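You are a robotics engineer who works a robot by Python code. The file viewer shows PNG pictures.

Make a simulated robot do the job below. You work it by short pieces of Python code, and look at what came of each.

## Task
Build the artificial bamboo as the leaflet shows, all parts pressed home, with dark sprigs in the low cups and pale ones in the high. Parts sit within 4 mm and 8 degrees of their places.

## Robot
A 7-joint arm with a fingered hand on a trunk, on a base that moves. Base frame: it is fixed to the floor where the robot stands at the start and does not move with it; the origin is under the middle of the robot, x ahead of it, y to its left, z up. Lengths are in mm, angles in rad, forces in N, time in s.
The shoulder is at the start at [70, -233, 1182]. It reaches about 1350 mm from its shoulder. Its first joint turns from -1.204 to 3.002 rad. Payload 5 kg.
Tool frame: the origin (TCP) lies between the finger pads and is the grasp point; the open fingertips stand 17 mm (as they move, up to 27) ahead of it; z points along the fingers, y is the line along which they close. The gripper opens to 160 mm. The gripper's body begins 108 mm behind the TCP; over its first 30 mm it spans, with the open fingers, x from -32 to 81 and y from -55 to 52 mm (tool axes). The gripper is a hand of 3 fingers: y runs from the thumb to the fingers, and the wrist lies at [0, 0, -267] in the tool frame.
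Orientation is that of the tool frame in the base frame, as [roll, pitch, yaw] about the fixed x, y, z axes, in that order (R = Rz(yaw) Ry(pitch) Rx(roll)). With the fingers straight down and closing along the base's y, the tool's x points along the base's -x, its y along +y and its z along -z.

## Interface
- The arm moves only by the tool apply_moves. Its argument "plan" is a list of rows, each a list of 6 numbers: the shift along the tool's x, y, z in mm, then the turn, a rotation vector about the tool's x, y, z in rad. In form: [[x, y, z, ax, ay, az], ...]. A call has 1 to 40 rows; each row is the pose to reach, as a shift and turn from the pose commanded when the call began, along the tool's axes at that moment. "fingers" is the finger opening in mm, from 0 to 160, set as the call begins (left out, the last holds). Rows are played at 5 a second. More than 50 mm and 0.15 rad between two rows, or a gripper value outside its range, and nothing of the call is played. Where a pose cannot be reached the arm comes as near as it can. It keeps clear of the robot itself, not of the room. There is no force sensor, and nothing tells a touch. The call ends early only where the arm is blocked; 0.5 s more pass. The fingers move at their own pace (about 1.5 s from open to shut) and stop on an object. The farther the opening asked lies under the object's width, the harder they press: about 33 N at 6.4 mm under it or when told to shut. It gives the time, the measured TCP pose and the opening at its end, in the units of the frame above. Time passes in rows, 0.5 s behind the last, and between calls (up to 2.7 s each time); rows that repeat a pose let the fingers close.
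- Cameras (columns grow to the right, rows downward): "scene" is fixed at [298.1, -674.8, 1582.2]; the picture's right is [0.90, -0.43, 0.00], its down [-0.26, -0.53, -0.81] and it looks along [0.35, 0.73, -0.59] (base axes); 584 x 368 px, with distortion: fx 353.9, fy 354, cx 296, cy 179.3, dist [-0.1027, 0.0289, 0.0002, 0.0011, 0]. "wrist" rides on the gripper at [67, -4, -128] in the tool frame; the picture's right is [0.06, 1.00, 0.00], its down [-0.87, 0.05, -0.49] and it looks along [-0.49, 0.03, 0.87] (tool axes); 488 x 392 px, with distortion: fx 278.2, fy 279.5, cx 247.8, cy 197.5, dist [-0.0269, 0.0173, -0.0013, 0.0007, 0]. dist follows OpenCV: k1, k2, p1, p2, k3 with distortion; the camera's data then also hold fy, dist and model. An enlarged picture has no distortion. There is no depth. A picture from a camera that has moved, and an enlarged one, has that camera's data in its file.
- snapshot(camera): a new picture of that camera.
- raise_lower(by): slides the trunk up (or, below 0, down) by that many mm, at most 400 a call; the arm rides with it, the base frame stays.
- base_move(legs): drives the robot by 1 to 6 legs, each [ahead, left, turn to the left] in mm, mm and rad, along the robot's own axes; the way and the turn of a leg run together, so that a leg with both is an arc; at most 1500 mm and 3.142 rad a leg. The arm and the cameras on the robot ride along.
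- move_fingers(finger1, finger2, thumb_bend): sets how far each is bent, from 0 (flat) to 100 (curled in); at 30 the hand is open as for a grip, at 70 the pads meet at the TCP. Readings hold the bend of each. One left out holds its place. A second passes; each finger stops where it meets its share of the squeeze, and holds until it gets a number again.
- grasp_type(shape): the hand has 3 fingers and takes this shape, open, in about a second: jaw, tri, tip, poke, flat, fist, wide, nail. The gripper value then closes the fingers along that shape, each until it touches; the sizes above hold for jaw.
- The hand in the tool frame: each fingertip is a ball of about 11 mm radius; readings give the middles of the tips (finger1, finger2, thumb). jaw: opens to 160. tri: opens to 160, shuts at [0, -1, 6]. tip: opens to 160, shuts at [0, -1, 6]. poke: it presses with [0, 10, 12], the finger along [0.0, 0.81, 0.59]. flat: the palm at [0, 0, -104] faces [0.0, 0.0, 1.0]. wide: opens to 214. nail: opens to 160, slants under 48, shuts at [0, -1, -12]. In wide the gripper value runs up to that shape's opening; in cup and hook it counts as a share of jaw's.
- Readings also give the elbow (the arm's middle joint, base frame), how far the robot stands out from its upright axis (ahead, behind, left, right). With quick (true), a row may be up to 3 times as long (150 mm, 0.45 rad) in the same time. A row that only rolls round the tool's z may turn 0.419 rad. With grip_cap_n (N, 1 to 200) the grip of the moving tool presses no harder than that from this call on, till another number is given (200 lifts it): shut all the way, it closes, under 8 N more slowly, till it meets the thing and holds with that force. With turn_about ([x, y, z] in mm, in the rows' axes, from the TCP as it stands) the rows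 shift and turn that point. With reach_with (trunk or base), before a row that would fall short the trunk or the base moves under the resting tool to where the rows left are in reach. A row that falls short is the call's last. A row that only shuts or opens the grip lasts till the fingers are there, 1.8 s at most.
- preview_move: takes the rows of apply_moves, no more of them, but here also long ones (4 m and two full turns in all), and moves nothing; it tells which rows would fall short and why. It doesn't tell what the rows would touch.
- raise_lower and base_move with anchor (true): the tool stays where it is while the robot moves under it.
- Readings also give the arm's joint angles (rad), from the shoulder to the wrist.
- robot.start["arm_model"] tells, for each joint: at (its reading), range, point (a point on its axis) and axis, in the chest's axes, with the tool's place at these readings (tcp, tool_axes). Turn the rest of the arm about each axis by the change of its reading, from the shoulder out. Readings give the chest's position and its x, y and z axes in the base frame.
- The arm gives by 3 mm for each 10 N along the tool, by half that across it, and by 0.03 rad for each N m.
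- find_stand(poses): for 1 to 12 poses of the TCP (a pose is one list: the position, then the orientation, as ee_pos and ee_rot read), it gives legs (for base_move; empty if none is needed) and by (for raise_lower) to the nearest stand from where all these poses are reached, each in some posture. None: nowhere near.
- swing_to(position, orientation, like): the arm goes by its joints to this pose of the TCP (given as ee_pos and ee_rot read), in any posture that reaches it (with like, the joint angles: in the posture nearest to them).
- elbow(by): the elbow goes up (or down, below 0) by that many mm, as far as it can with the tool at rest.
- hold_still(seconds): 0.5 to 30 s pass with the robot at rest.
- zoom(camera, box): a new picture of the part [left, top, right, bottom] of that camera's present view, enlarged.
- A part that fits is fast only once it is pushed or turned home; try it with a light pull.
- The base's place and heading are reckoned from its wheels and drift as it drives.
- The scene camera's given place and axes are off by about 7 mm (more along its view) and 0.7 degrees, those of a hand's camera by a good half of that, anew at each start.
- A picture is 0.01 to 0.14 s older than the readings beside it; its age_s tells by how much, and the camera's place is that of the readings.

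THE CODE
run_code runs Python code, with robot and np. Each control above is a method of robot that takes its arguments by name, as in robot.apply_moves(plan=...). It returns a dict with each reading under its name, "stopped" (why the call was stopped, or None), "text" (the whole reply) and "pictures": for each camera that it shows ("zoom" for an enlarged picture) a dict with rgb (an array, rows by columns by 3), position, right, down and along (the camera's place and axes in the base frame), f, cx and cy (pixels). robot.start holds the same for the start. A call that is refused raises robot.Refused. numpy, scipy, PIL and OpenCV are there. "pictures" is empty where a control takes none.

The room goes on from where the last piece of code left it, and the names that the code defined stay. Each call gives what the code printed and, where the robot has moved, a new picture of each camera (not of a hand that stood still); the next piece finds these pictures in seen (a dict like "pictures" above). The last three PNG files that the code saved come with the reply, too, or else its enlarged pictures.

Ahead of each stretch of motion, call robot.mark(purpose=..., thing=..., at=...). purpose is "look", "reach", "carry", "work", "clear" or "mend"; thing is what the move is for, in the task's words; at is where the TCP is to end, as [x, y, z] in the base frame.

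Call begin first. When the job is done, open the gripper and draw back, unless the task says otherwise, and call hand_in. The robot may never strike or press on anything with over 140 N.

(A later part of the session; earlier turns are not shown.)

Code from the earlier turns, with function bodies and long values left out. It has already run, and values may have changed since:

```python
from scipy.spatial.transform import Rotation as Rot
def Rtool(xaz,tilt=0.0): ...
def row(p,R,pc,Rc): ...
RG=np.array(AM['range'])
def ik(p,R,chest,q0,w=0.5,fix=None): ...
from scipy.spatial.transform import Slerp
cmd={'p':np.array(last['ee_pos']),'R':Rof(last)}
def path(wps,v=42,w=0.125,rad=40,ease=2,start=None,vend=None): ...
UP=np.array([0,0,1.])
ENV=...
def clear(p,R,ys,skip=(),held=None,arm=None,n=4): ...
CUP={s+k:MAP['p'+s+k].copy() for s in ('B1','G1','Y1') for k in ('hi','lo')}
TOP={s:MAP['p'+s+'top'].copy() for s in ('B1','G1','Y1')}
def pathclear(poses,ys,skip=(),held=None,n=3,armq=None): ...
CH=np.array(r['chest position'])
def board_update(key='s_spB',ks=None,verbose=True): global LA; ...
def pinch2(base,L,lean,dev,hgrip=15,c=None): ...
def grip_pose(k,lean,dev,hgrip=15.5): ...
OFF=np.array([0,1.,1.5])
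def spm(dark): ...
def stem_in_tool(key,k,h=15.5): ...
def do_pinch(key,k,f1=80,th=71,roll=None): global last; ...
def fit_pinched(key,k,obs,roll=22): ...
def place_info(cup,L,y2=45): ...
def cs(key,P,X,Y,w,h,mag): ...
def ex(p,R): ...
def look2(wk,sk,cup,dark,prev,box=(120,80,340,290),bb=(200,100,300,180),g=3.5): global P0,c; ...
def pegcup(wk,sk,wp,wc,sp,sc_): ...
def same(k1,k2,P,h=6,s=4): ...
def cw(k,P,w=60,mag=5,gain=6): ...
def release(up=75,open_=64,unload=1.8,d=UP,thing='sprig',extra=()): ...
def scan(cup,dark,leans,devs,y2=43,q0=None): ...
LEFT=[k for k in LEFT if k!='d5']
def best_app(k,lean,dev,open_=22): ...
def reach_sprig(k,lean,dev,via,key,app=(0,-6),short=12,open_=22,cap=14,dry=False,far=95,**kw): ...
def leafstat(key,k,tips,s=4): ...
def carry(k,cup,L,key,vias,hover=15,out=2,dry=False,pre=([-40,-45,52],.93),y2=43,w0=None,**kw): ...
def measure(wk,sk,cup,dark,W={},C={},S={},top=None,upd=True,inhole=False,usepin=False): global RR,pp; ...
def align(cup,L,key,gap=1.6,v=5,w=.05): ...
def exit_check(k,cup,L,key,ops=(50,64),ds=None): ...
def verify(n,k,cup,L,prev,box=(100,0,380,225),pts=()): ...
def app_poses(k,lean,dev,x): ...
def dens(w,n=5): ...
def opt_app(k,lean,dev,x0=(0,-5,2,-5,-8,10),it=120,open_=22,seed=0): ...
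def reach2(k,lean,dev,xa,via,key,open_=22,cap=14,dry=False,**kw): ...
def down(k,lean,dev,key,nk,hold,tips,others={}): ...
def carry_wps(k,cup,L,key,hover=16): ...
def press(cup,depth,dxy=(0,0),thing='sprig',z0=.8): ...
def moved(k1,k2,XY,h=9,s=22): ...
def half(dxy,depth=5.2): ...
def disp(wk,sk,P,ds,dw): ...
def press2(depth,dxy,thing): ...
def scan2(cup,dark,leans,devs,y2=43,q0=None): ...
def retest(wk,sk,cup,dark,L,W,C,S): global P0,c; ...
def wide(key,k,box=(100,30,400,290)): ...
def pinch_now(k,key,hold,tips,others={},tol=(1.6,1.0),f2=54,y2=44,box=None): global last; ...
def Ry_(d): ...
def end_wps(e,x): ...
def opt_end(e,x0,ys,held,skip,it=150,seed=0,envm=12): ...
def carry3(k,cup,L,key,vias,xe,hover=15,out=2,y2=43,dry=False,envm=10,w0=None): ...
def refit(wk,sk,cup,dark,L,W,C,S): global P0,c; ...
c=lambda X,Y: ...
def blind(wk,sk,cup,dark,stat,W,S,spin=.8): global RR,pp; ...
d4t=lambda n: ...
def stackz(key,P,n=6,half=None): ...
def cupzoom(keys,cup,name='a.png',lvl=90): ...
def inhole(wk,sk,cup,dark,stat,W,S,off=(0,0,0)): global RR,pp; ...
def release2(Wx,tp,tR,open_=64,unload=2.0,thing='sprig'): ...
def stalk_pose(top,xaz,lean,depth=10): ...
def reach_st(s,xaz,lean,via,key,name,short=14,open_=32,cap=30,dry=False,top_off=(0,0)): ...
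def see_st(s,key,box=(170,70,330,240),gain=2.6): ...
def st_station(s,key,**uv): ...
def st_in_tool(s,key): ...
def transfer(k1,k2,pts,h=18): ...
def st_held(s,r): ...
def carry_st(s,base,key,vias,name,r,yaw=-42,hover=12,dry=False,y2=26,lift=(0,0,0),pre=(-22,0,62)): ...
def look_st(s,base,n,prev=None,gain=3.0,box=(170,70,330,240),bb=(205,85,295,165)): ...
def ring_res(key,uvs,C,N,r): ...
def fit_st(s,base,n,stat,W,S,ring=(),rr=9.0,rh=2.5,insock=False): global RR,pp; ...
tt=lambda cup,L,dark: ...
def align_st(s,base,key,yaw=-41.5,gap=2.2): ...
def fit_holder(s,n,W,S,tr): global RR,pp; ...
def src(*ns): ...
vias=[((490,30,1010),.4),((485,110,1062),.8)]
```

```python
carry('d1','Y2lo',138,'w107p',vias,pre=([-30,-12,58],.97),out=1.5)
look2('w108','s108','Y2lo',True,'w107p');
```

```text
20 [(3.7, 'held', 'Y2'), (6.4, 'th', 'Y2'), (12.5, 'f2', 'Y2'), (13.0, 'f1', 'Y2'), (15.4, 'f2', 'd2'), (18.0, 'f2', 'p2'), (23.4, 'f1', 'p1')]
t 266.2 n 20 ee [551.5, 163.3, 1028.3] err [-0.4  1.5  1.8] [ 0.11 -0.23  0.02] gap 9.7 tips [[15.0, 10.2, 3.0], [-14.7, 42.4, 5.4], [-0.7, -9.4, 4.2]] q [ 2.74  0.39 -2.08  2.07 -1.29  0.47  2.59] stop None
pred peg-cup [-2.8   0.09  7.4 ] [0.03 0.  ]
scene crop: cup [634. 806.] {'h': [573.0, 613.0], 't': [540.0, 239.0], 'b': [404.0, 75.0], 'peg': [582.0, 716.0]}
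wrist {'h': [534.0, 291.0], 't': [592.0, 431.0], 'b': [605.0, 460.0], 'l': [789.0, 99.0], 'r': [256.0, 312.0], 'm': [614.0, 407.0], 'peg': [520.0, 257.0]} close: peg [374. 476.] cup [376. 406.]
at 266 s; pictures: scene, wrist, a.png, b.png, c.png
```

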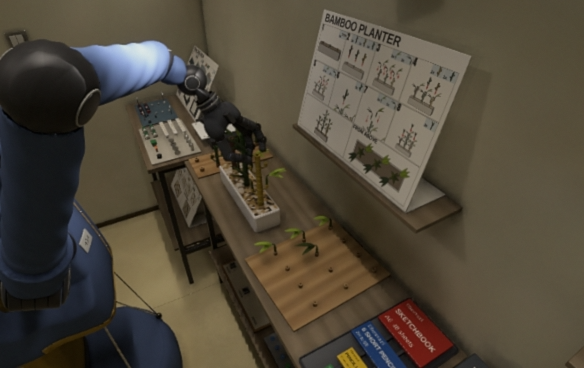

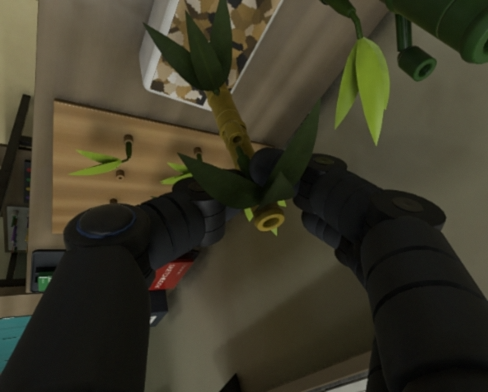

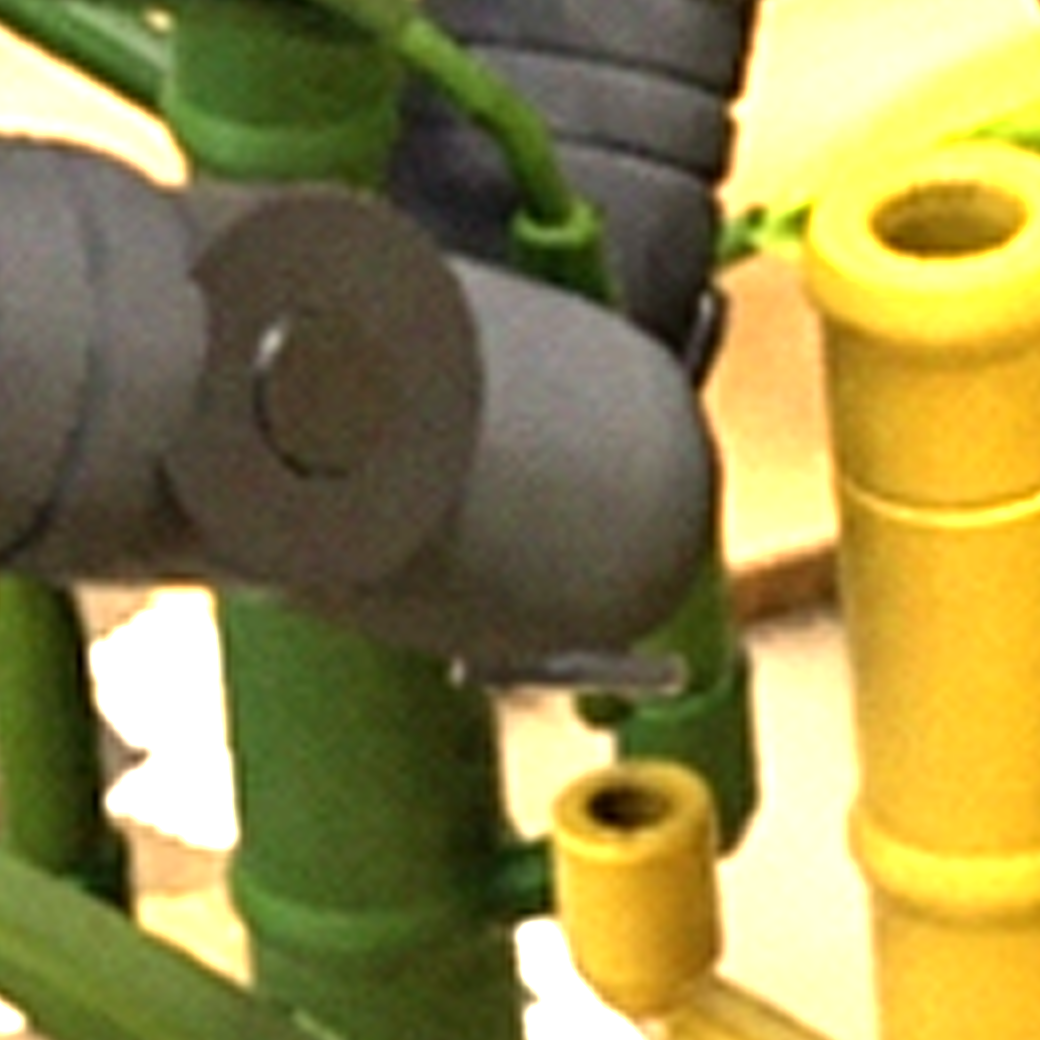

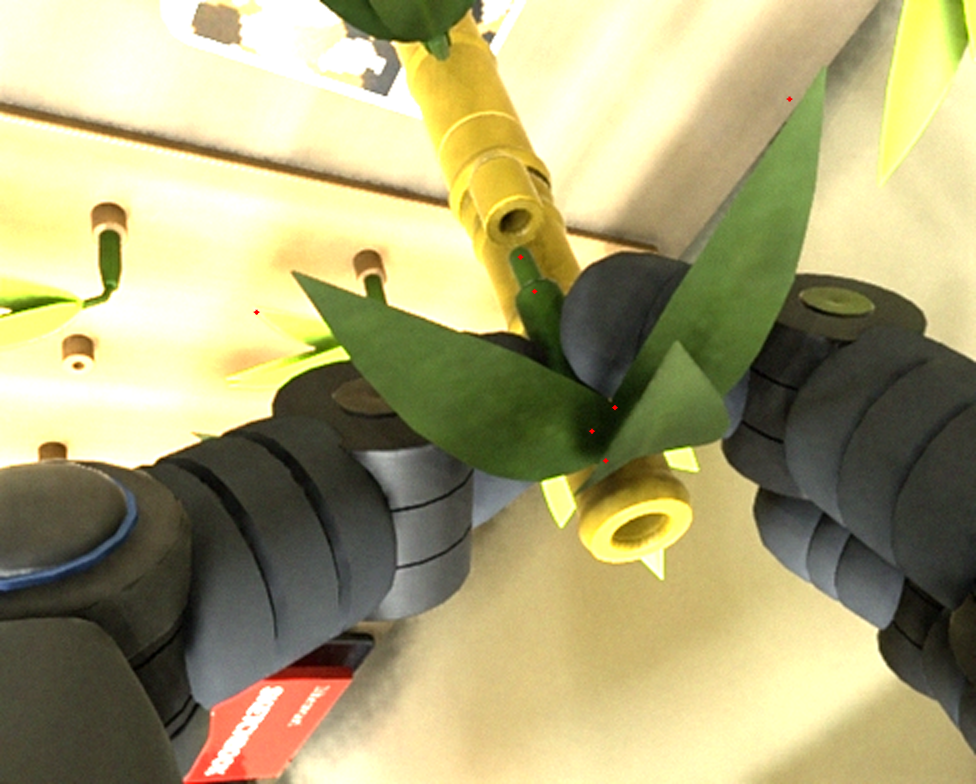

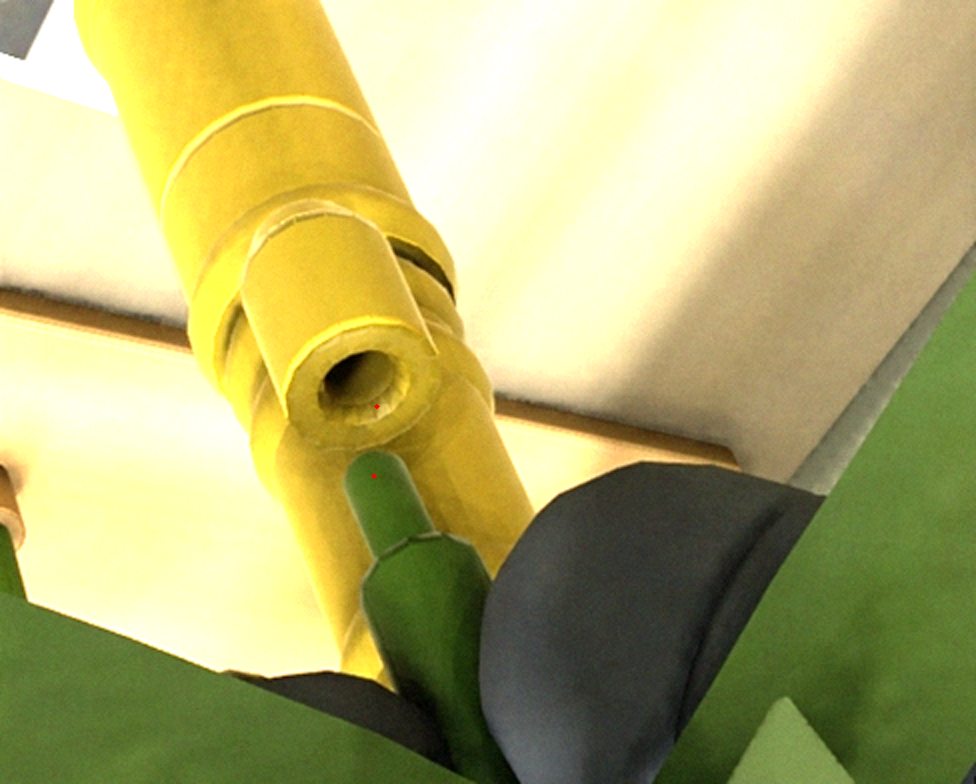

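```python
measure('w108','s108','Y2lo',True,W={'l':(826,63),'r':(292,271),'m':(677,341),'top':(636,523)},C={'cup':(364,387),'peg':(377,477)},S={'cup':(631,805),'top':(947,220),'t':(553,228),'b':(408,35),'peg':(603,710)})
align('Y2lo',138,'w108',gap=1.6)
look2('w109','s109','Y2lo',True,'w108');
```

```text
cup tri [-0.48  0.52 -0.59] [0.53 0.53]
top moved [-0.19  0.2   0.21]
cam [-0.96  1.43  1.44] [-0.    0.01  0.01] [-0.3, -0.3, 1.1, 1.1]
fit [ 551.37  169.43 1006.29] tilt [0.09 1.51] yaw 135.8 sd [0.11 0.11 0.12] [0.25 0.24 0.34] res [-2.3  2.1  3.  -0.9 -0.9 -1.  -0.9 -0.5  0.6 -1.7  1.2  2.  -0.5 -1.3]
peg-cup [-1.51 -0.59  8.13] base-cup [-1.49 -0.39 15.73] grip h 17.0
peg [551.47 169.13 998.55] [0.11 0.11] cup [552.87 169.81 990.58] [0.02 0.02] d [-1.4  -0.68  7.97]
move [ 1.67 -0.26 -6.67] [ 1.51 -0.06  2.19]
t 267.1 n 3 ee [551.9, 163.4, 1021.1] err [-1.6  1.8  1.3] [-0.18 -0.34  0.02] gap 9.7 tips [[15.0, 10.2, 3.0], [-14.7, 42.4, 5.4], [-0.7, -9.4, 4.2]] q [ 2.74  0.42 -2.07  2.09 -1.26  0.44  2.58] stop None
pred peg-cup [-0.48  0.07  0.29] [-0.15  0.09]
scene crop: cup [634. 805.] {'h': [617.0, 700.0], 't': [583.0, 329.0], 'b': [447.0, 167.0], 'peg': [626.0, 802.0]}
wrist {'h': [535.0, 289.0], 't': [595.0, 422.0], 'b': [612.0, 447.0], 'l': [817.0, 72.0], 'r': [304.0, 267.0], 'm': [674.0, 337.0], 'peg': [521.0, 257.0]} close: peg [375. 476.] cup [379. 476.]
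at 267 s; pictures: scene, wrist, a.png, b.png, c.png
```

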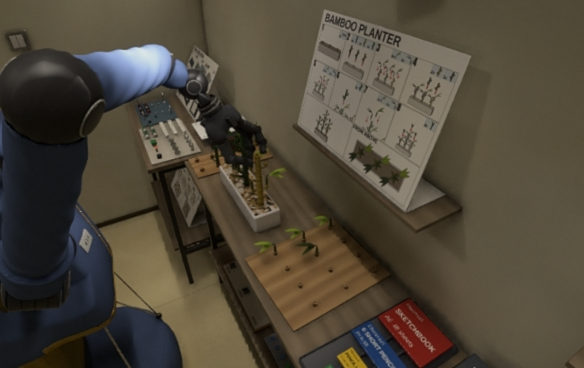

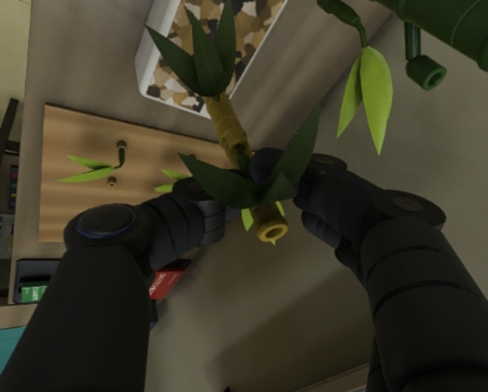

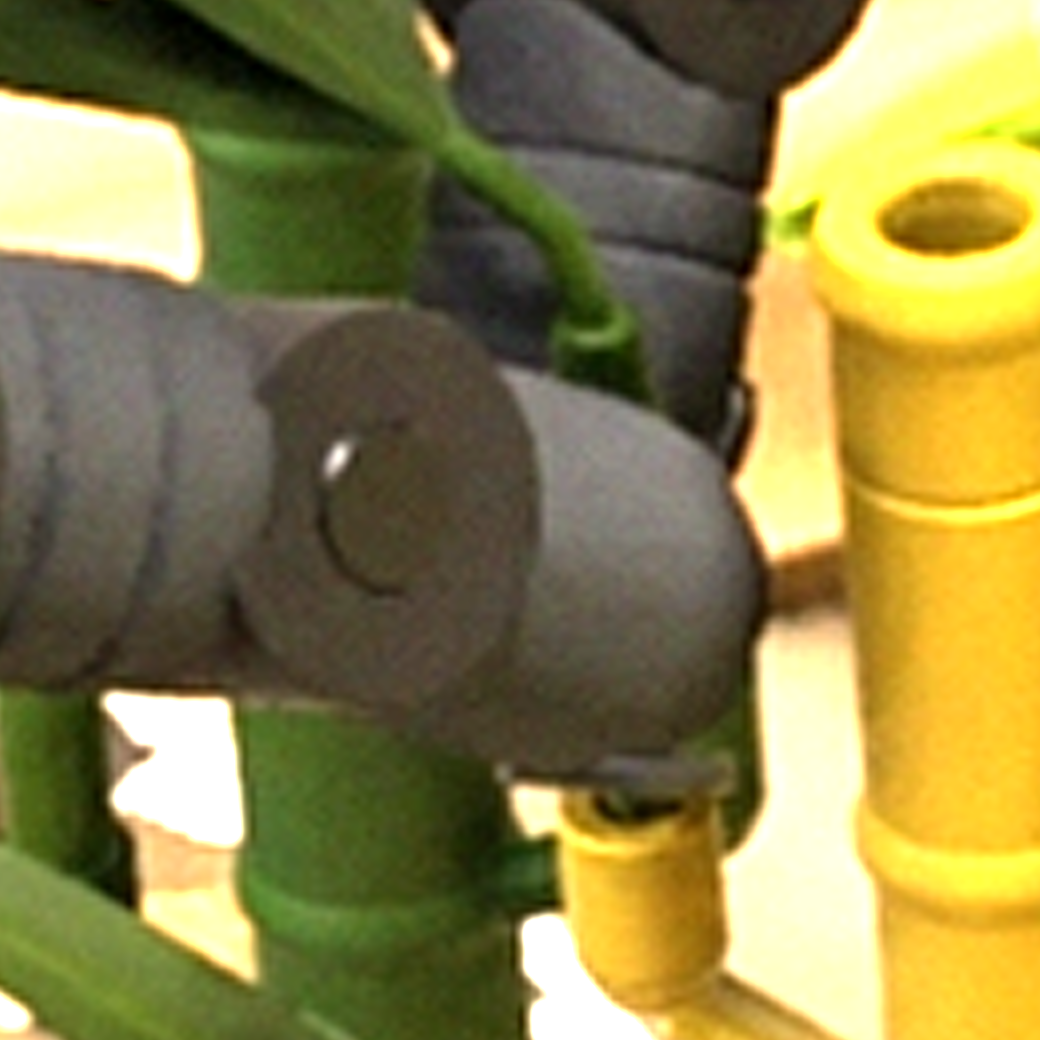

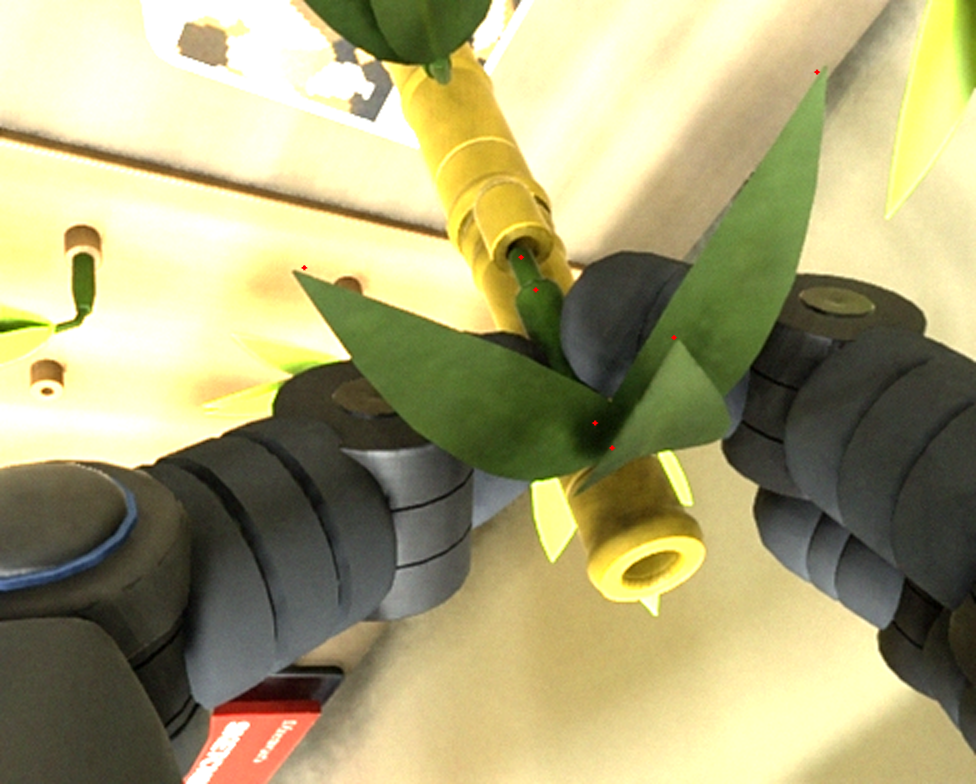

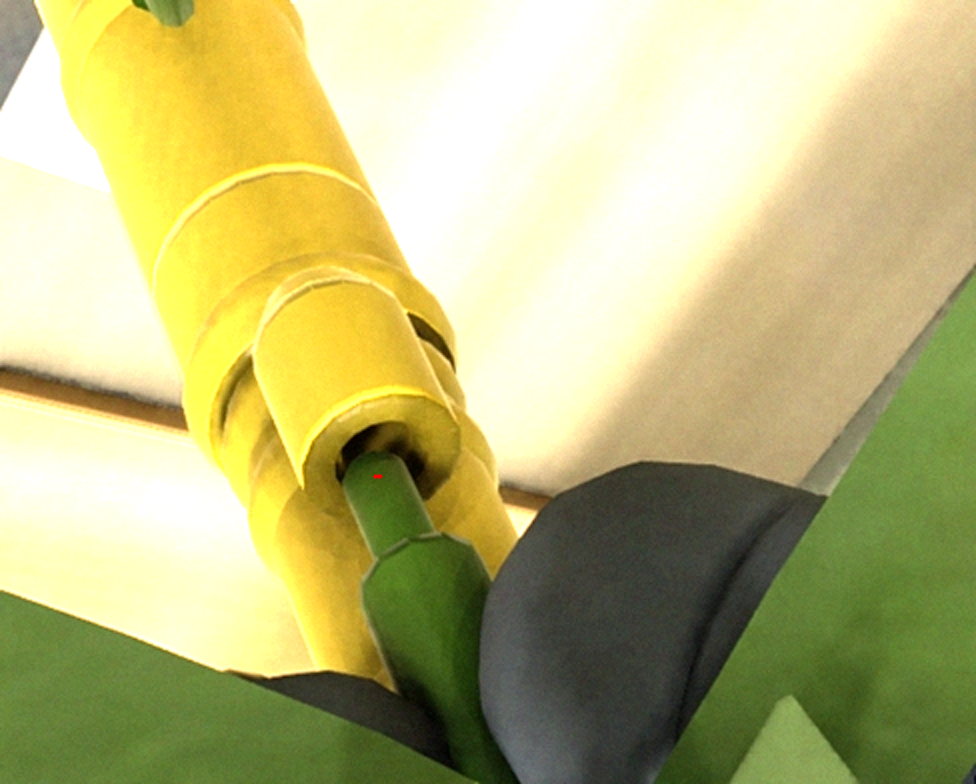

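```python
measure('w109','s109','Y2lo',True,W={'l':(826,65),'r':(292,270),'m':(678,339),'top':(650,566)},C={'cup':(382,459),'peg':(375,478)},S={'cup':(639,803),'t':(592,332),'b':(447,145)});
```

```text
cup tri [ 0.29  0.71 -0.64] [0.31 0.31]
cam [0.29 0.   1.03] [-0.01 -0.01  0.  ] [-0.0, -0.0, 0.2, 0.3]
fit [552.69 169.03 999.24] tilt [-0.28  0.06] yaw 137.9 sd [0.16 0.14 0.17] [0.25 0.24 0.34] res [-1.   0.8  1.5 -0.8 -0.5  0.  -0.4 -0.3 -0.1 -2.   0.8  1.7]
peg-cup [-0.42 -0.77  1.  ] base-cup [-0.46 -0.76  8.6 ] grip h 15.8
at 267 s; pictures: none, as the robot has not moved
```

```python
press('Y2lo',8.6+3.6,(0.6,0.6),'dark sprig',z0=.3)
look2('w110','s110','Y2lo',True,'w109');
print([same('s109','s110',P,8) for P in (TOP['Y2'],CUP['Y2hi'])])
```

```text
t 268.6 n 6 ee [552.1, 163.8, 1010.5] err [-2.   1.6  2.9] [-0.18 -0.34  0.02] gap 9.6 tips [[15.0, 10.2, 3.0], [-14.7, 42.4, 5.4], [-0.3, -8.3, 4.2]] q [ 2.73  0.42 -2.08  2.1  -1.25  0.43  2.6 ] stop None
pred peg-cup [-0.61  0.18 -8.6 ] [-0.23  0.04]
scene crop: cup [634. 805.] {'h': [625.0, 819.0], 't': [591.0, 452.0], 'b': [455.0, 291.0], 'peg': [634.0, 920.0]}
wrist {'h': [535.0, 290.0], 't': [595.0, 425.0], 'b': [612.0, 450.0], 'l': [822.0, 68.0], 'r': [298.0, 267.0], 'm': [676.0, 339.0], 'peg': [520.0, 257.0]} close: peg [374. 477.] cup [425. 581.]
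[(array([-0.71, -0.05]), 0.99), (array([-0.59,  0.01]), 0.99)]
at 269 s; pictures: scene, wrist, a.png, b.png, c.png
```

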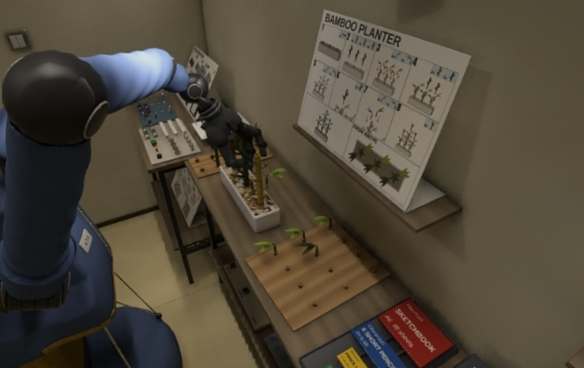

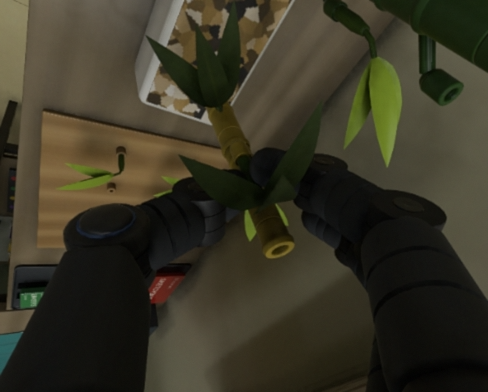

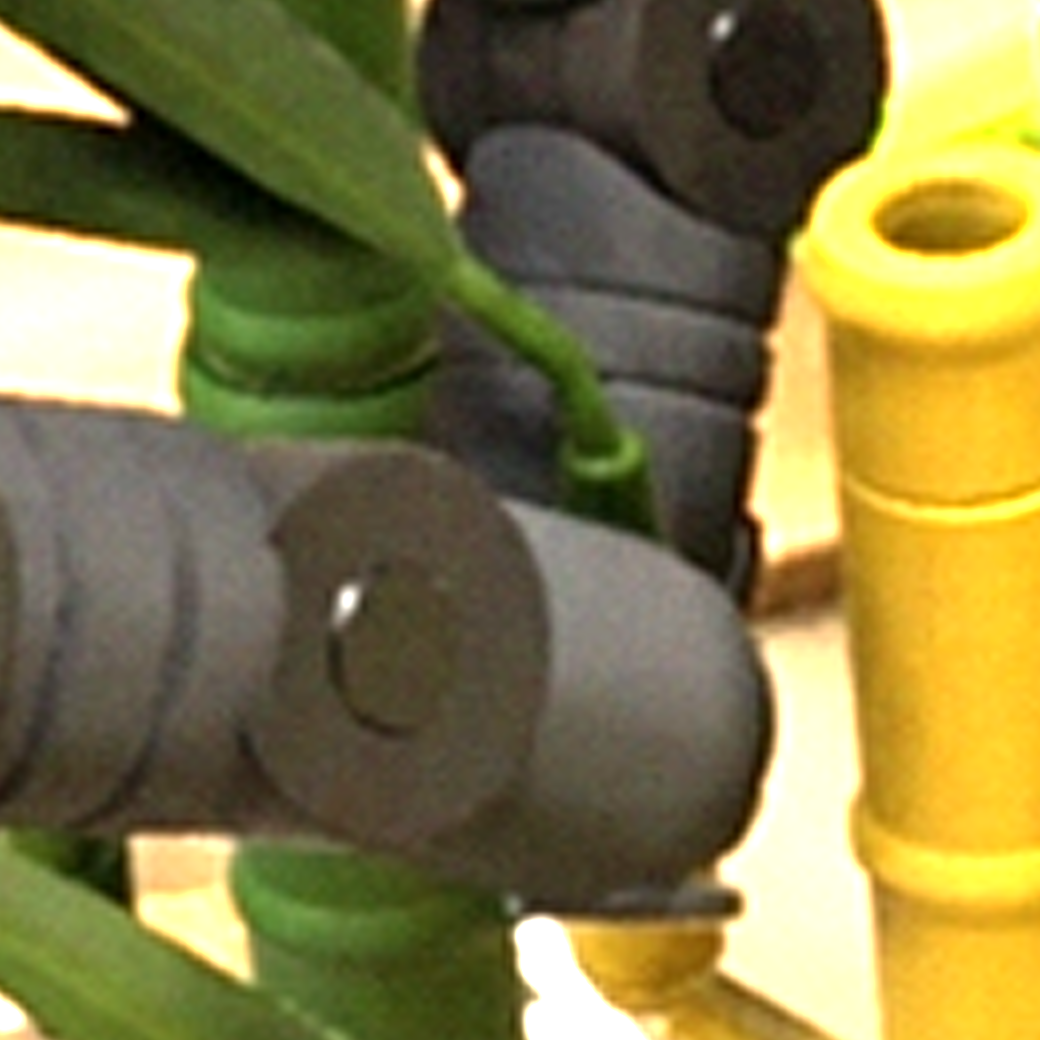

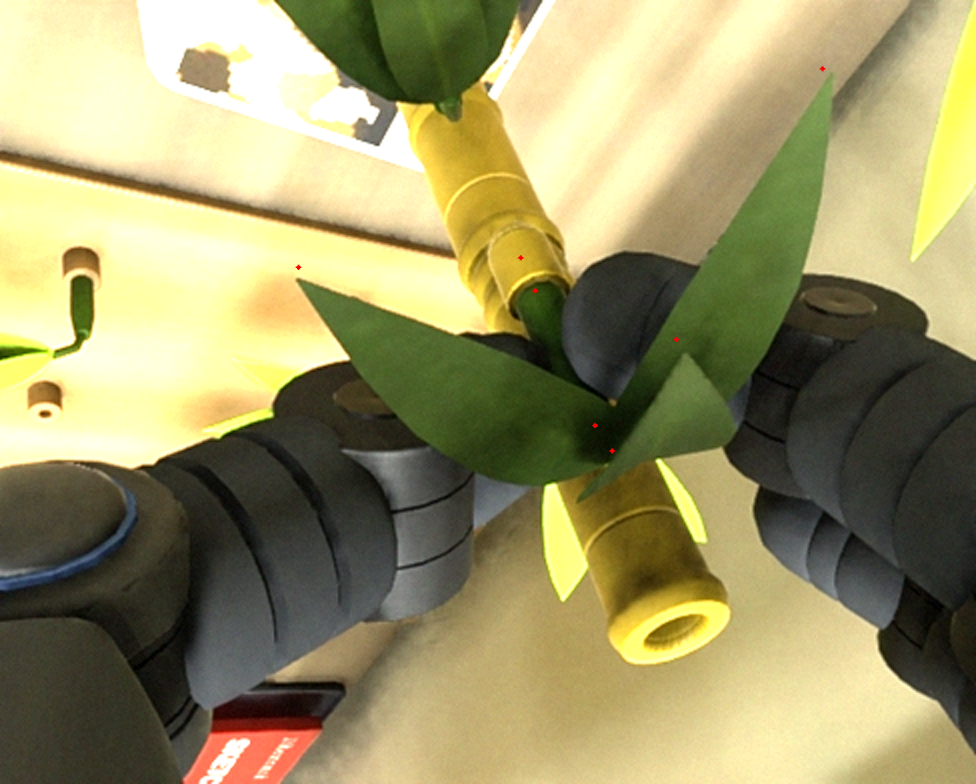

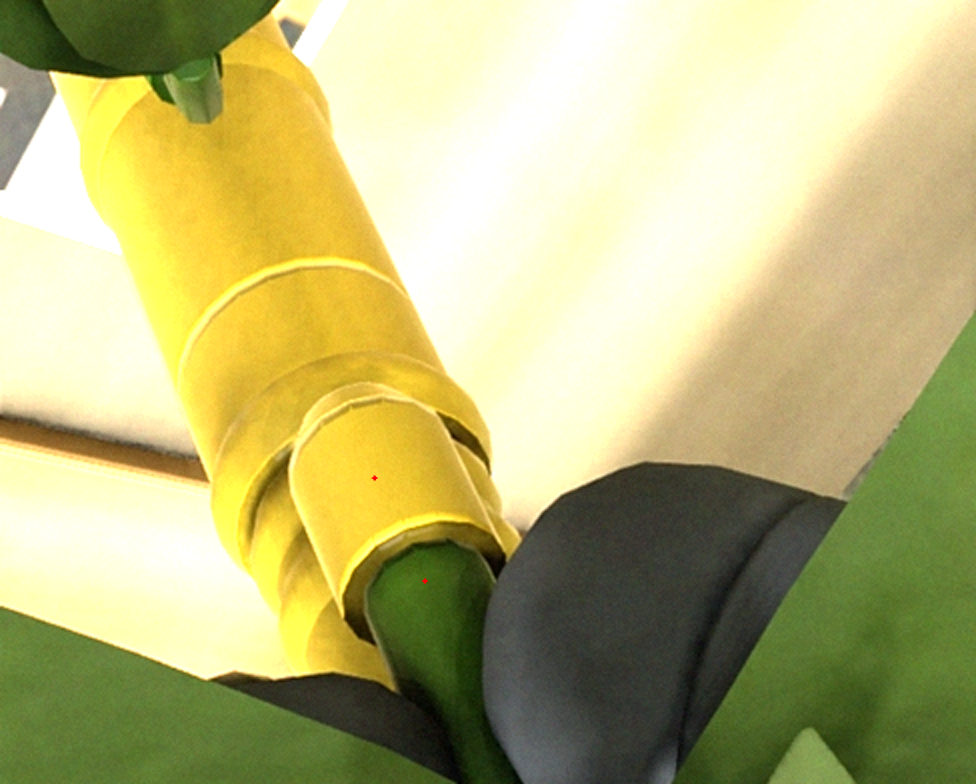

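```python
measure('w110','s110','Y2lo',True,W={'l':(833,73),'r':(296,278),'m':(686,352),'top':(671,629)},C={'cup':(424,584)},S={'t':(600,458),'b':(457,272)},upd=False,inhole=True);
exit_check('d1','Y2lo',138,'w110')
```

```text
cam [ 0.55 -0.05  0.59] [-0.01 -0.01  0.01] [-0.1, 0.1, 0.4, -0.1]
fit [552.76 169.94 989.51] tilt [ 0.14 -0.05] yaw 138.0 sd [0.26 0.42 0.34] [0.33 0.35 0.4 ] res [-1.4  0.6  1.7 -0.5 -0.3 -0.  -0.5 -1.3  0.6  2.  -0.8  0.3]
peg-cup [-0.41  0.16 -8.74] base-cup [-0.39  0.15 -1.14] grip h 15.5
50 [0. 0. 1.] [(4.9, 'f2', 'Y2'), (20.3, 'th', 'd1'), (21.1, 'f1', 'd1')]
50 [-0.11  0.1   1.  ] [(4.7, 'f2', 'Y2'), (17.5, 'th', 'd1'), (19.5, 'f1', 'd1')]
50 [ 0.11 -0.1   1.  ] [(5.0, 'f2', 'Y2'), (20.2, 'f1', 'Y2'), (21.1, 'f1', 'd1')]
64 [0. 0. 1.] [(11.5, 'f2', 'Y2'), (22.3, 'f1', 'p5'), (25.1, 'th', 'd1')]
64 [-0.11  0.1   1.  ] [(11.4, 'f2', 'Y2'), (22.3, 'f1', 'p5'), (22.3, 'th', 'd1')]
64 [ 0.11 -0.1   1.  ] [(11.6, 'f2', 'Y2'), (22.3, 'f1', 'p5'), (25.3, 'f1', 'Y2')]
at 269 s; pictures: none, as the robot has not moved
```

```python
release(thing='dark sprig',unload=2)
verify(111,'d1','Y2lo',138,'s110',pts=[CUP['Y2hi'],TOP['Y2']])
board_update('s_spC',ks=LEFT)
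xa=np.array([-2,5,7,-36,0,9.])
via=[((530,95,1085),.15),((560,20,1010),.6),((640,15,935),.95)]
reach2('p3',34,24,xa,via,'w112',dry=True)
```

```text
t 269.2 n 1 ee [553.0, 164.2, 1010.8] err [-1.1  2.   1.2] [-0.01 -0.31  0.09] gap 11.3 tips [[15.2, 8.8, 1.7], [-14.7, 42.4, 5.4], [0.1, -11.8, 5.0]] q [ 2.73  0.42 -2.08  2.1  -1.25  0.43  2.59] stop None
t 272.5 n 7 ee [553.8, 162.6, 1086.8] err [-0.3  0.4  2.2] [ 0.04 -0.41  0.13] gap 64.0 tips [[14.6, 42.2, 6.4], [-15.1, 43.5, 6.2], [0.2, -44.1, 4.3]] q [ 2.8   0.41 -2.07  1.99 -1.31  0.54  2.47] stop None
(array([-0.11,  0.47]), 0.97)
(array([-0.46,  0.61]), 0.93)
board [-2.54  4.39  0.2 ] 4 0.5
17 [(8.0, 'f1', 'p3'), (8.4, 'th', 'p3'), (18.3, 'f2', 'p3'), (21.2, 'f2', 'wall'), (22.4, 'th', 'table'), (23.1, 'f1', 'p4')]
DRY every row is in reach
at 273 s; pictures: scene, wrist, a.png, b.png
```

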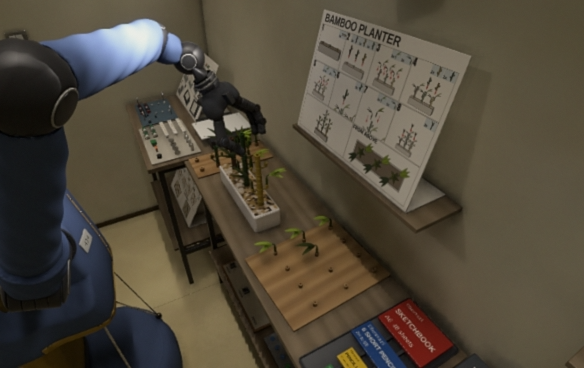

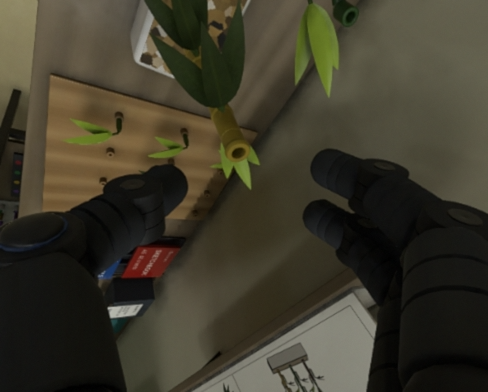

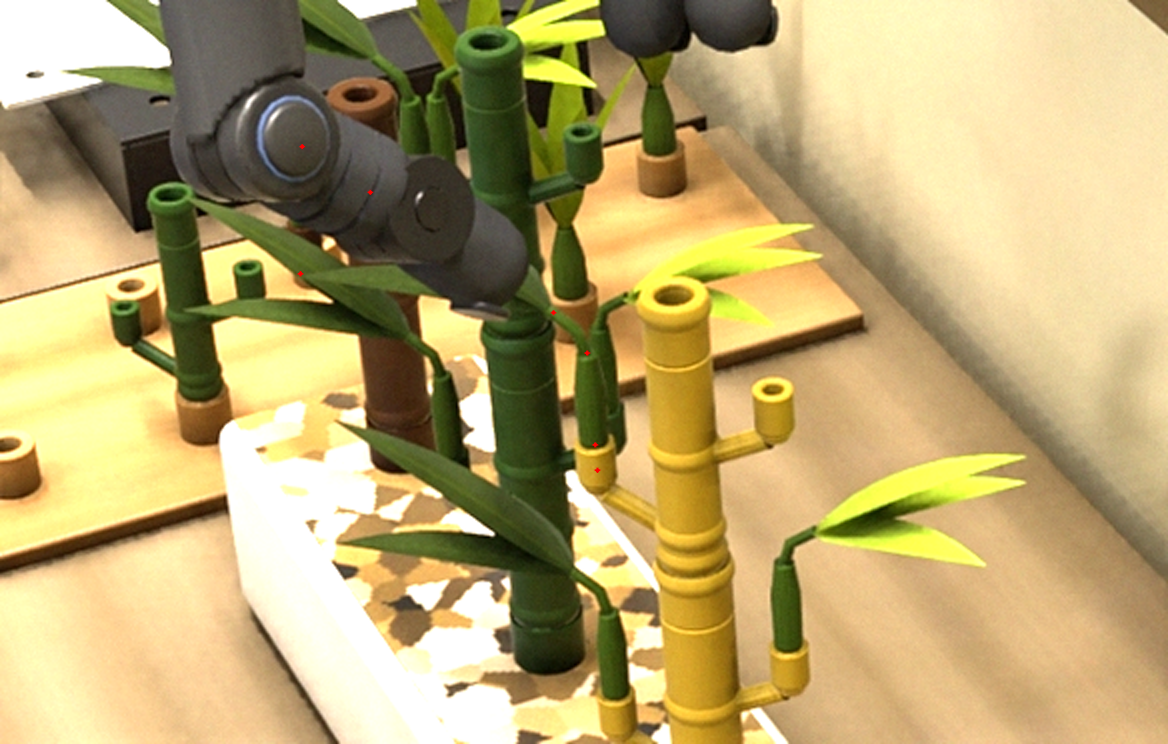

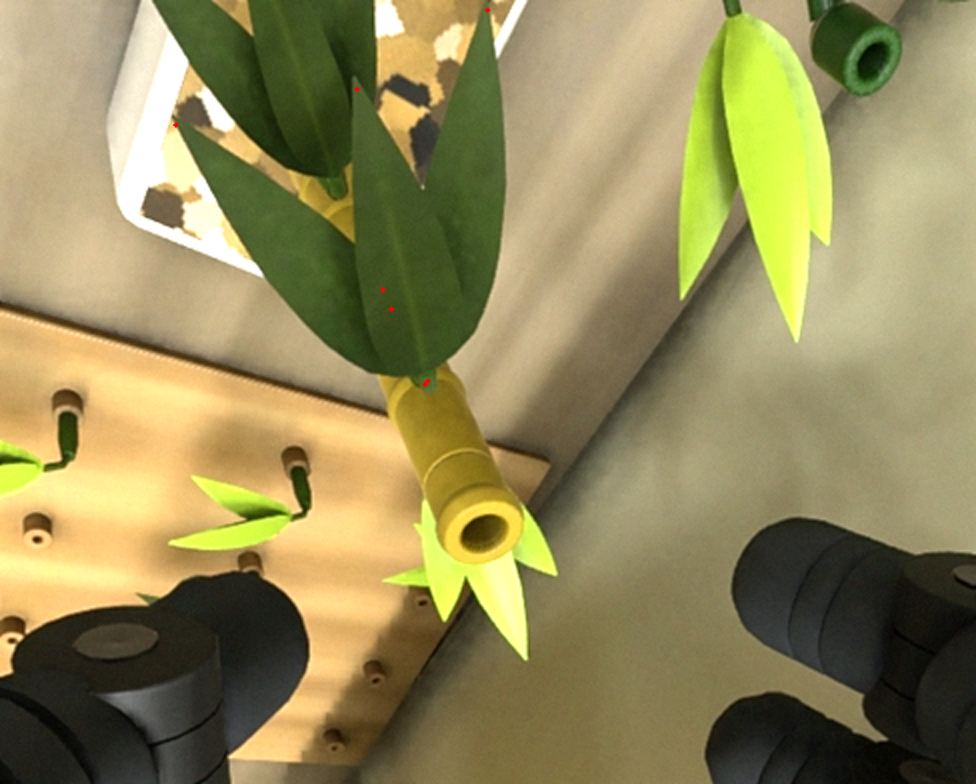

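```python
print(RG.round(2).tolist())
for lean,dev in ((34,24),(33,28),(32,30)):
  for dz in (-3,15,50,80):
    p,R=pinch2(CUP['G2hi']+UP*dz,318,lean,dev,16)
    q,e,pts=ik(p,R,CH,np.array([2.5,.2,-2.4,1.6,-.9,1.4,-.8]),w=1)
    y=(8,43,-10) if dz<20 else (43,43,-44)
    print(lean,dev,dz,q.round(2),round(e,1),[x for x in clear(p,R,y,arm=pts,n=40) if x[2] in ENV][:3])
p,R=pinch2(CUP['G2hi']+UP*15,318,34,24,16)
print(robot.preview_move(plan=[row(p+[-60,0,90],Rtool(230),cmd['p'],cmd['R']),row(p+[-20,0,50],R,cmd['p'],cmd['R']),row(p,R,cmd['p'],cmd['R']),row(p-UP*18,R,cmd['p'],cmd['R']),row(p+UP*60,R,cmd['p'],cmd['R'])])['text'])
```

```text
[[-1.15, 2.97], [-0.4, 2.57], [-2.57, 2.57], [0.03, 2.51], [-1.47, 1.47], [-2.01, 2.01], [-3.0, 3.0]]
34 24 -3 [ 2.57  0.14 -2.48  1.45 -0.9   1.65 -0.73] 0.0 [(32.0, 'palm', 'wall'), (32.1, 'arm', 'wall'), (34.9, 'cam', 'shelf')]
34 24 15 [ 2.59  0.12 -2.51  1.43 -0.87  1.69 -0.73] 0.0 [(32.0, 'palm', 'wall'), (32.1, 'arm', 'wall'), (37.5, 'cam', 'shelf')]
34 24 50 [ 2.63  0.09 -2.56  1.39 -0.81  1.77 -0.7 ] 0.0 [(32.0, 'palm', 'wall'), (32.1, 'arm', 'wall'), (43.7, 'palm', 'leaflet')]
34 24 80 [ 2.65  0.1  -2.57  1.36 -0.68  1.81 -0.57] 0.0 [(32.0, 'palm', 'wall'), (32.1, 'arm', 'wall'), (43.9, 'palm', 'leaflet')]
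33 28 -3 [ 2.55  0.19 -2.41  1.46 -0.98  1.59 -0.69] 0.0 [(29.9, 'cam', 'shelf'), (36.9, 'palm', 'leaflet'), (36.9, 'arm', 'leaflet')]
33 28 15 [ 2.58  0.17 -2.45  1.44 -0.95  1.63 -0.69] 0.0 [(33.5, 'cam', 'shelf'), (36.9, 'palm', 'leaflet'), (36.9, 'arm', 'leaflet')]
33 28 50 [ 2.62  0.13 -2.51  1.4  -0.9   1.72 -0.68] 0.0 [(37.2, 'palm', 'leaflet'), (37.3, 'arm', 'leaflet'), (40.2, 'palm', 'wall')]
33 28 80 [ 2.65  0.1  -2.55  1.36 -0.84  1.78 -0.65] 0.0 [(38.1, 'palm', 'leaflet'), (38.1, 'arm', 'leaflet'), (40.2, 'palm', 'wall')]
32 30 -3 [ 2.55  0.21 -2.38  1.47 -1.01  1.55 -0.66] 0.0 [(28.2, 'cam', 'shelf'), (35.0, 'palm', 'leaflet'), (35.1, 'arm', 'leaflet')]
32 30 15 [ 2.57  0.19 -2.41  1.45 -0.99  1.59 -0.67] 0.0 [(32.6, 'cam', 'shelf'), (35.2, 'palm', 'leaflet'), (35.2, 'arm', 'leaflet')]
32 30 50 [ 2.62  0.14 -2.48  1.4  -0.94  1.68 -0.67] 0.0 [(36.2, 'palm', 'leaflet'), (36.2, 'arm', 'leaflet'), (41.3, 'cam', 'leaflet')]
32 30 80 [ 2.66  0.11 -2.53  1.36 -0.88  1.75 -0.65] 0.0 [(37.6, 'palm', 'leaflet'), (37.6, 'arm', 'leaflet'), (44.2, 'cam', 'leaflet')]
every row is in reach
fingertips at the last pose, as now bent (base frame): [[548.0, 229.0, 1131.0], [539.0, 254.0, 1145.0], [614.0, 281.0, 1108.0]]
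at 273 s; pictures: scene, wrist
```

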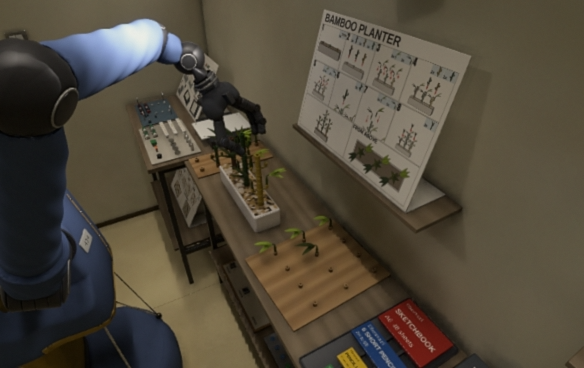

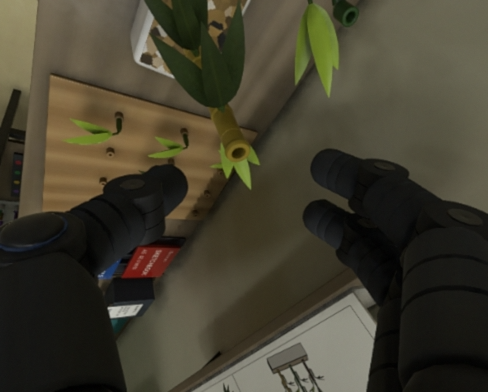

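```python
sl=Slerp([0,1],Rot.from_matrix([cmd['R'],app_poses('p3',33,26,xa)[0][1]]))
print(pathclear(path([(np.array(v,float),sl(s).as_matrix()) for v,s in via[:2]],start=(cmd['p']+OFF,cmd['R']),v=10,ease=4),(43,43,-44),n=4))
reach2('p3',33,26,xa,via,'w112')
```

```text
[(36.4, 'f1', 'Y2'), (37.8, 'th', 'd1'), (43.8, 'th', 'Y2'), (48.5, 'f1', 'd1')]
17 [(8.1, 'th', 'p3'), (8.6, 'f1', 'p3'), (18.3, 'f2', 'p3'), (20.4, 'f2', 'wall'), (20.9, 'f1', 'p4'), (22.5, 'th', 'table')]
t 276.2 n 17 ee [755.6, 15.5, 833.0] err [1.  1.3 0.6] [ 0.26 -0.28 -0.01] gap 21.3 tips [[15.0, 21.7, 5.6], [-16.0, 20.8, 6.2], [0.9, -22.9, 5.0]] q [ 2.3   0.88 -2.16  1.88 -0.86  0.22  1.14] stop None
w112 {'h': [375.0, 290.0], 't': [441.0, 433.0], 'b': [469.0, 454.0], 'l': [728.0, 102.0], 'r': [278.0, 222.0], 'm': [640.0, 291.0], 'peg': [359.0, 255.0]}
{}
at 276 s; pictures: scene, wrist, a.png
```

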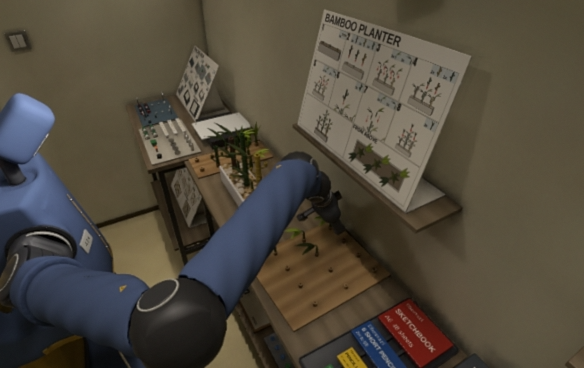

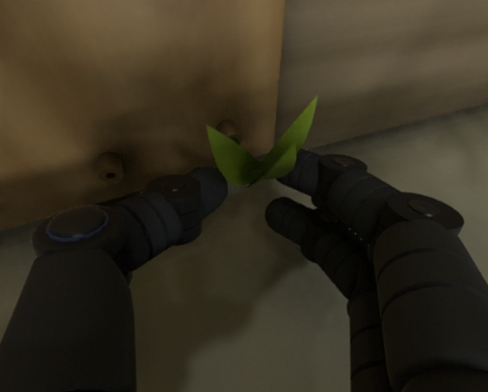

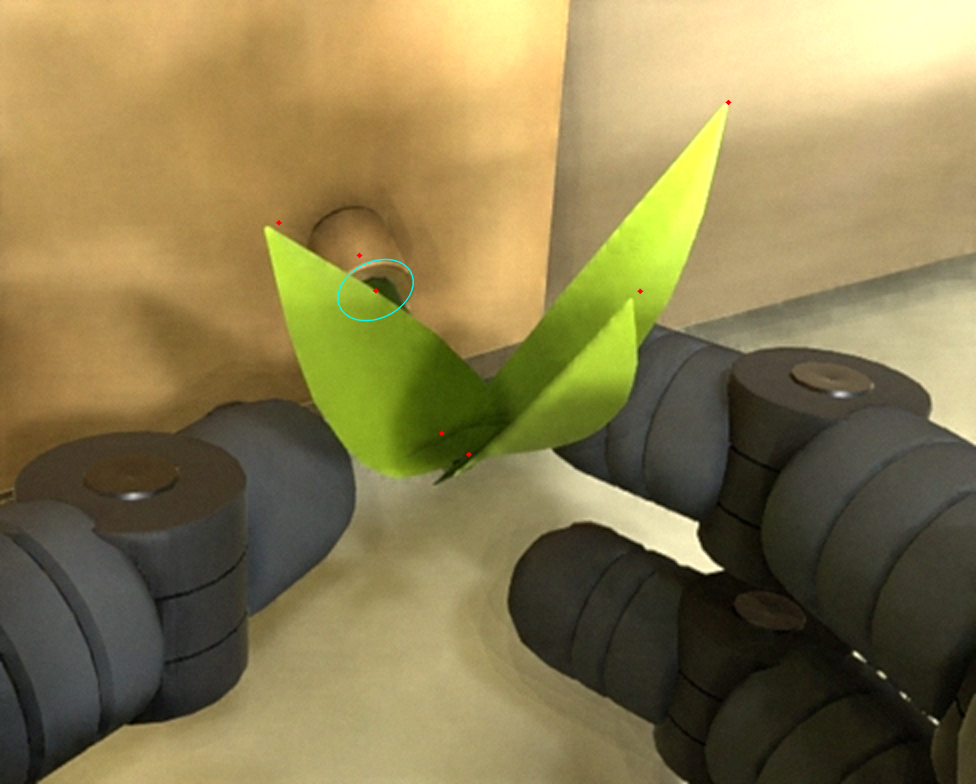

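```python
down('p3',33,26,'w112','w113',(374,292),{'l':(728,101),'r':(265,226),'m':(632,297)},{})
```

```text
cam [ 0.63  1.02 -0.83] [-0.05 -0.   -0.06] [-1.0, 0.1, -0.6, 0.5, 1.0, -0.2, 0.6, -0.4]
[ -1.88  -1.16 -11.57]
t 277.3 n 3 ee [754.5, 13.5, 823.6] err [1.8 0.4 2.7] [ 0.13 -0.12  0.02] gap 21.3 tips [[15.0, 21.7, 5.6], [-16.0, 20.8, 6.2], [0.9, -22.9, 5.0]] q [ 2.3   0.88 -2.18  1.88 -0.85  0.2   1.14] stop None
w113 {'h': [409.0, 359.0], 't': [478.0, 512.0], 'b': [509.0, 541.0], 'l': [797.0, 218.0], 'r': [332.0, 350.0], 'm': [720.0, 448.0], 'peg': [392.0, 322.0]}
{}
at 277 s; pictures: scene, wrist, a.png
```

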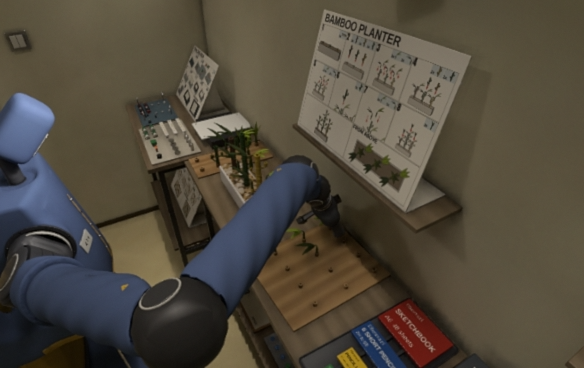

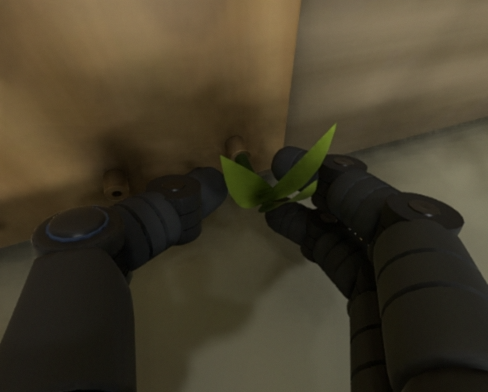

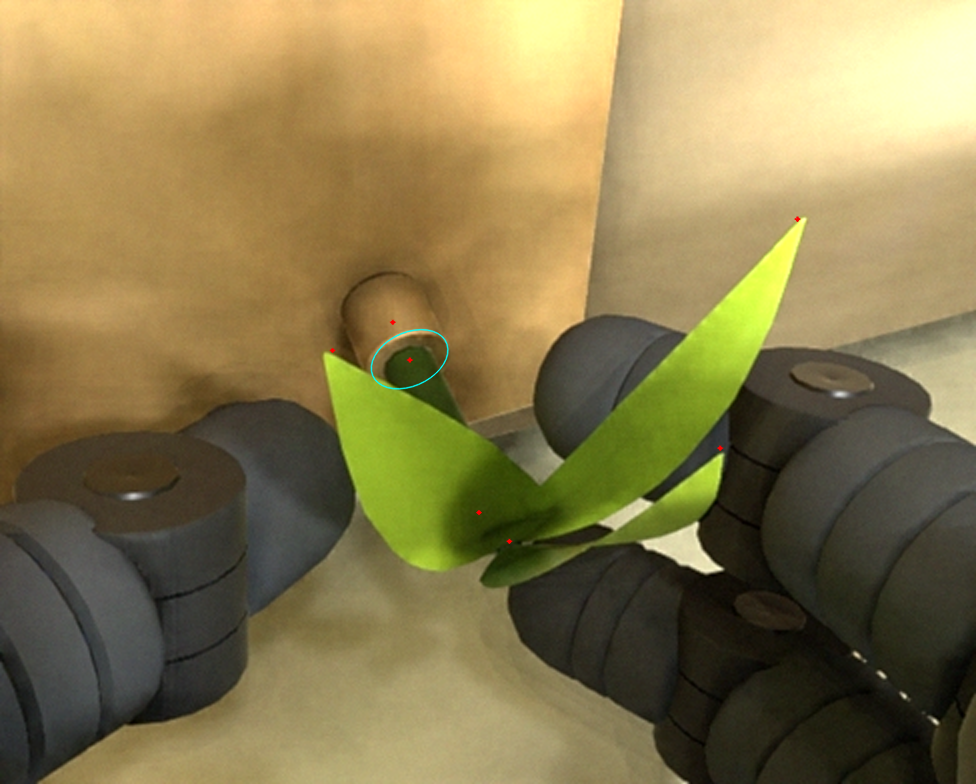

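```python
pinch_now('p3','w113',(409,362),{'l':(806,216),'r':(324,352),'m':(723,450)},{})
```

```text
cam [ 1.25  0.71 -1.07] [-0.02  0.05 -0.02] [-0.4, -0.6, -0.9, 0.3, 0.8, -0.2, 0.4, 0.4]
stem pt [7.53 0.46 4.15] grip height 15.5 along pinch 0.1 across -0.2
[(8.9, 'f1', 'p3'), (9.5, 'th', 'p3'), (10.6, 'th', 'table')]
[72.0, 54.0, 70.0] [[15.6, 9.0, 2.7], [-14.6, 42.0, 5.4], [0.4, -11.1, 5.5]] 279.7
w113p {'h': [455.0, 251.0], 't': [516.0, 391.0], 'b': [527.0, 424.0], 'l': [631.0, 148.0], 'r': [211.0, 350.0], 'm': [483.0, 433.0], 'peg': [439.0, 216.0]}
at 280 s; pictures: scene, wrist, a.png
```

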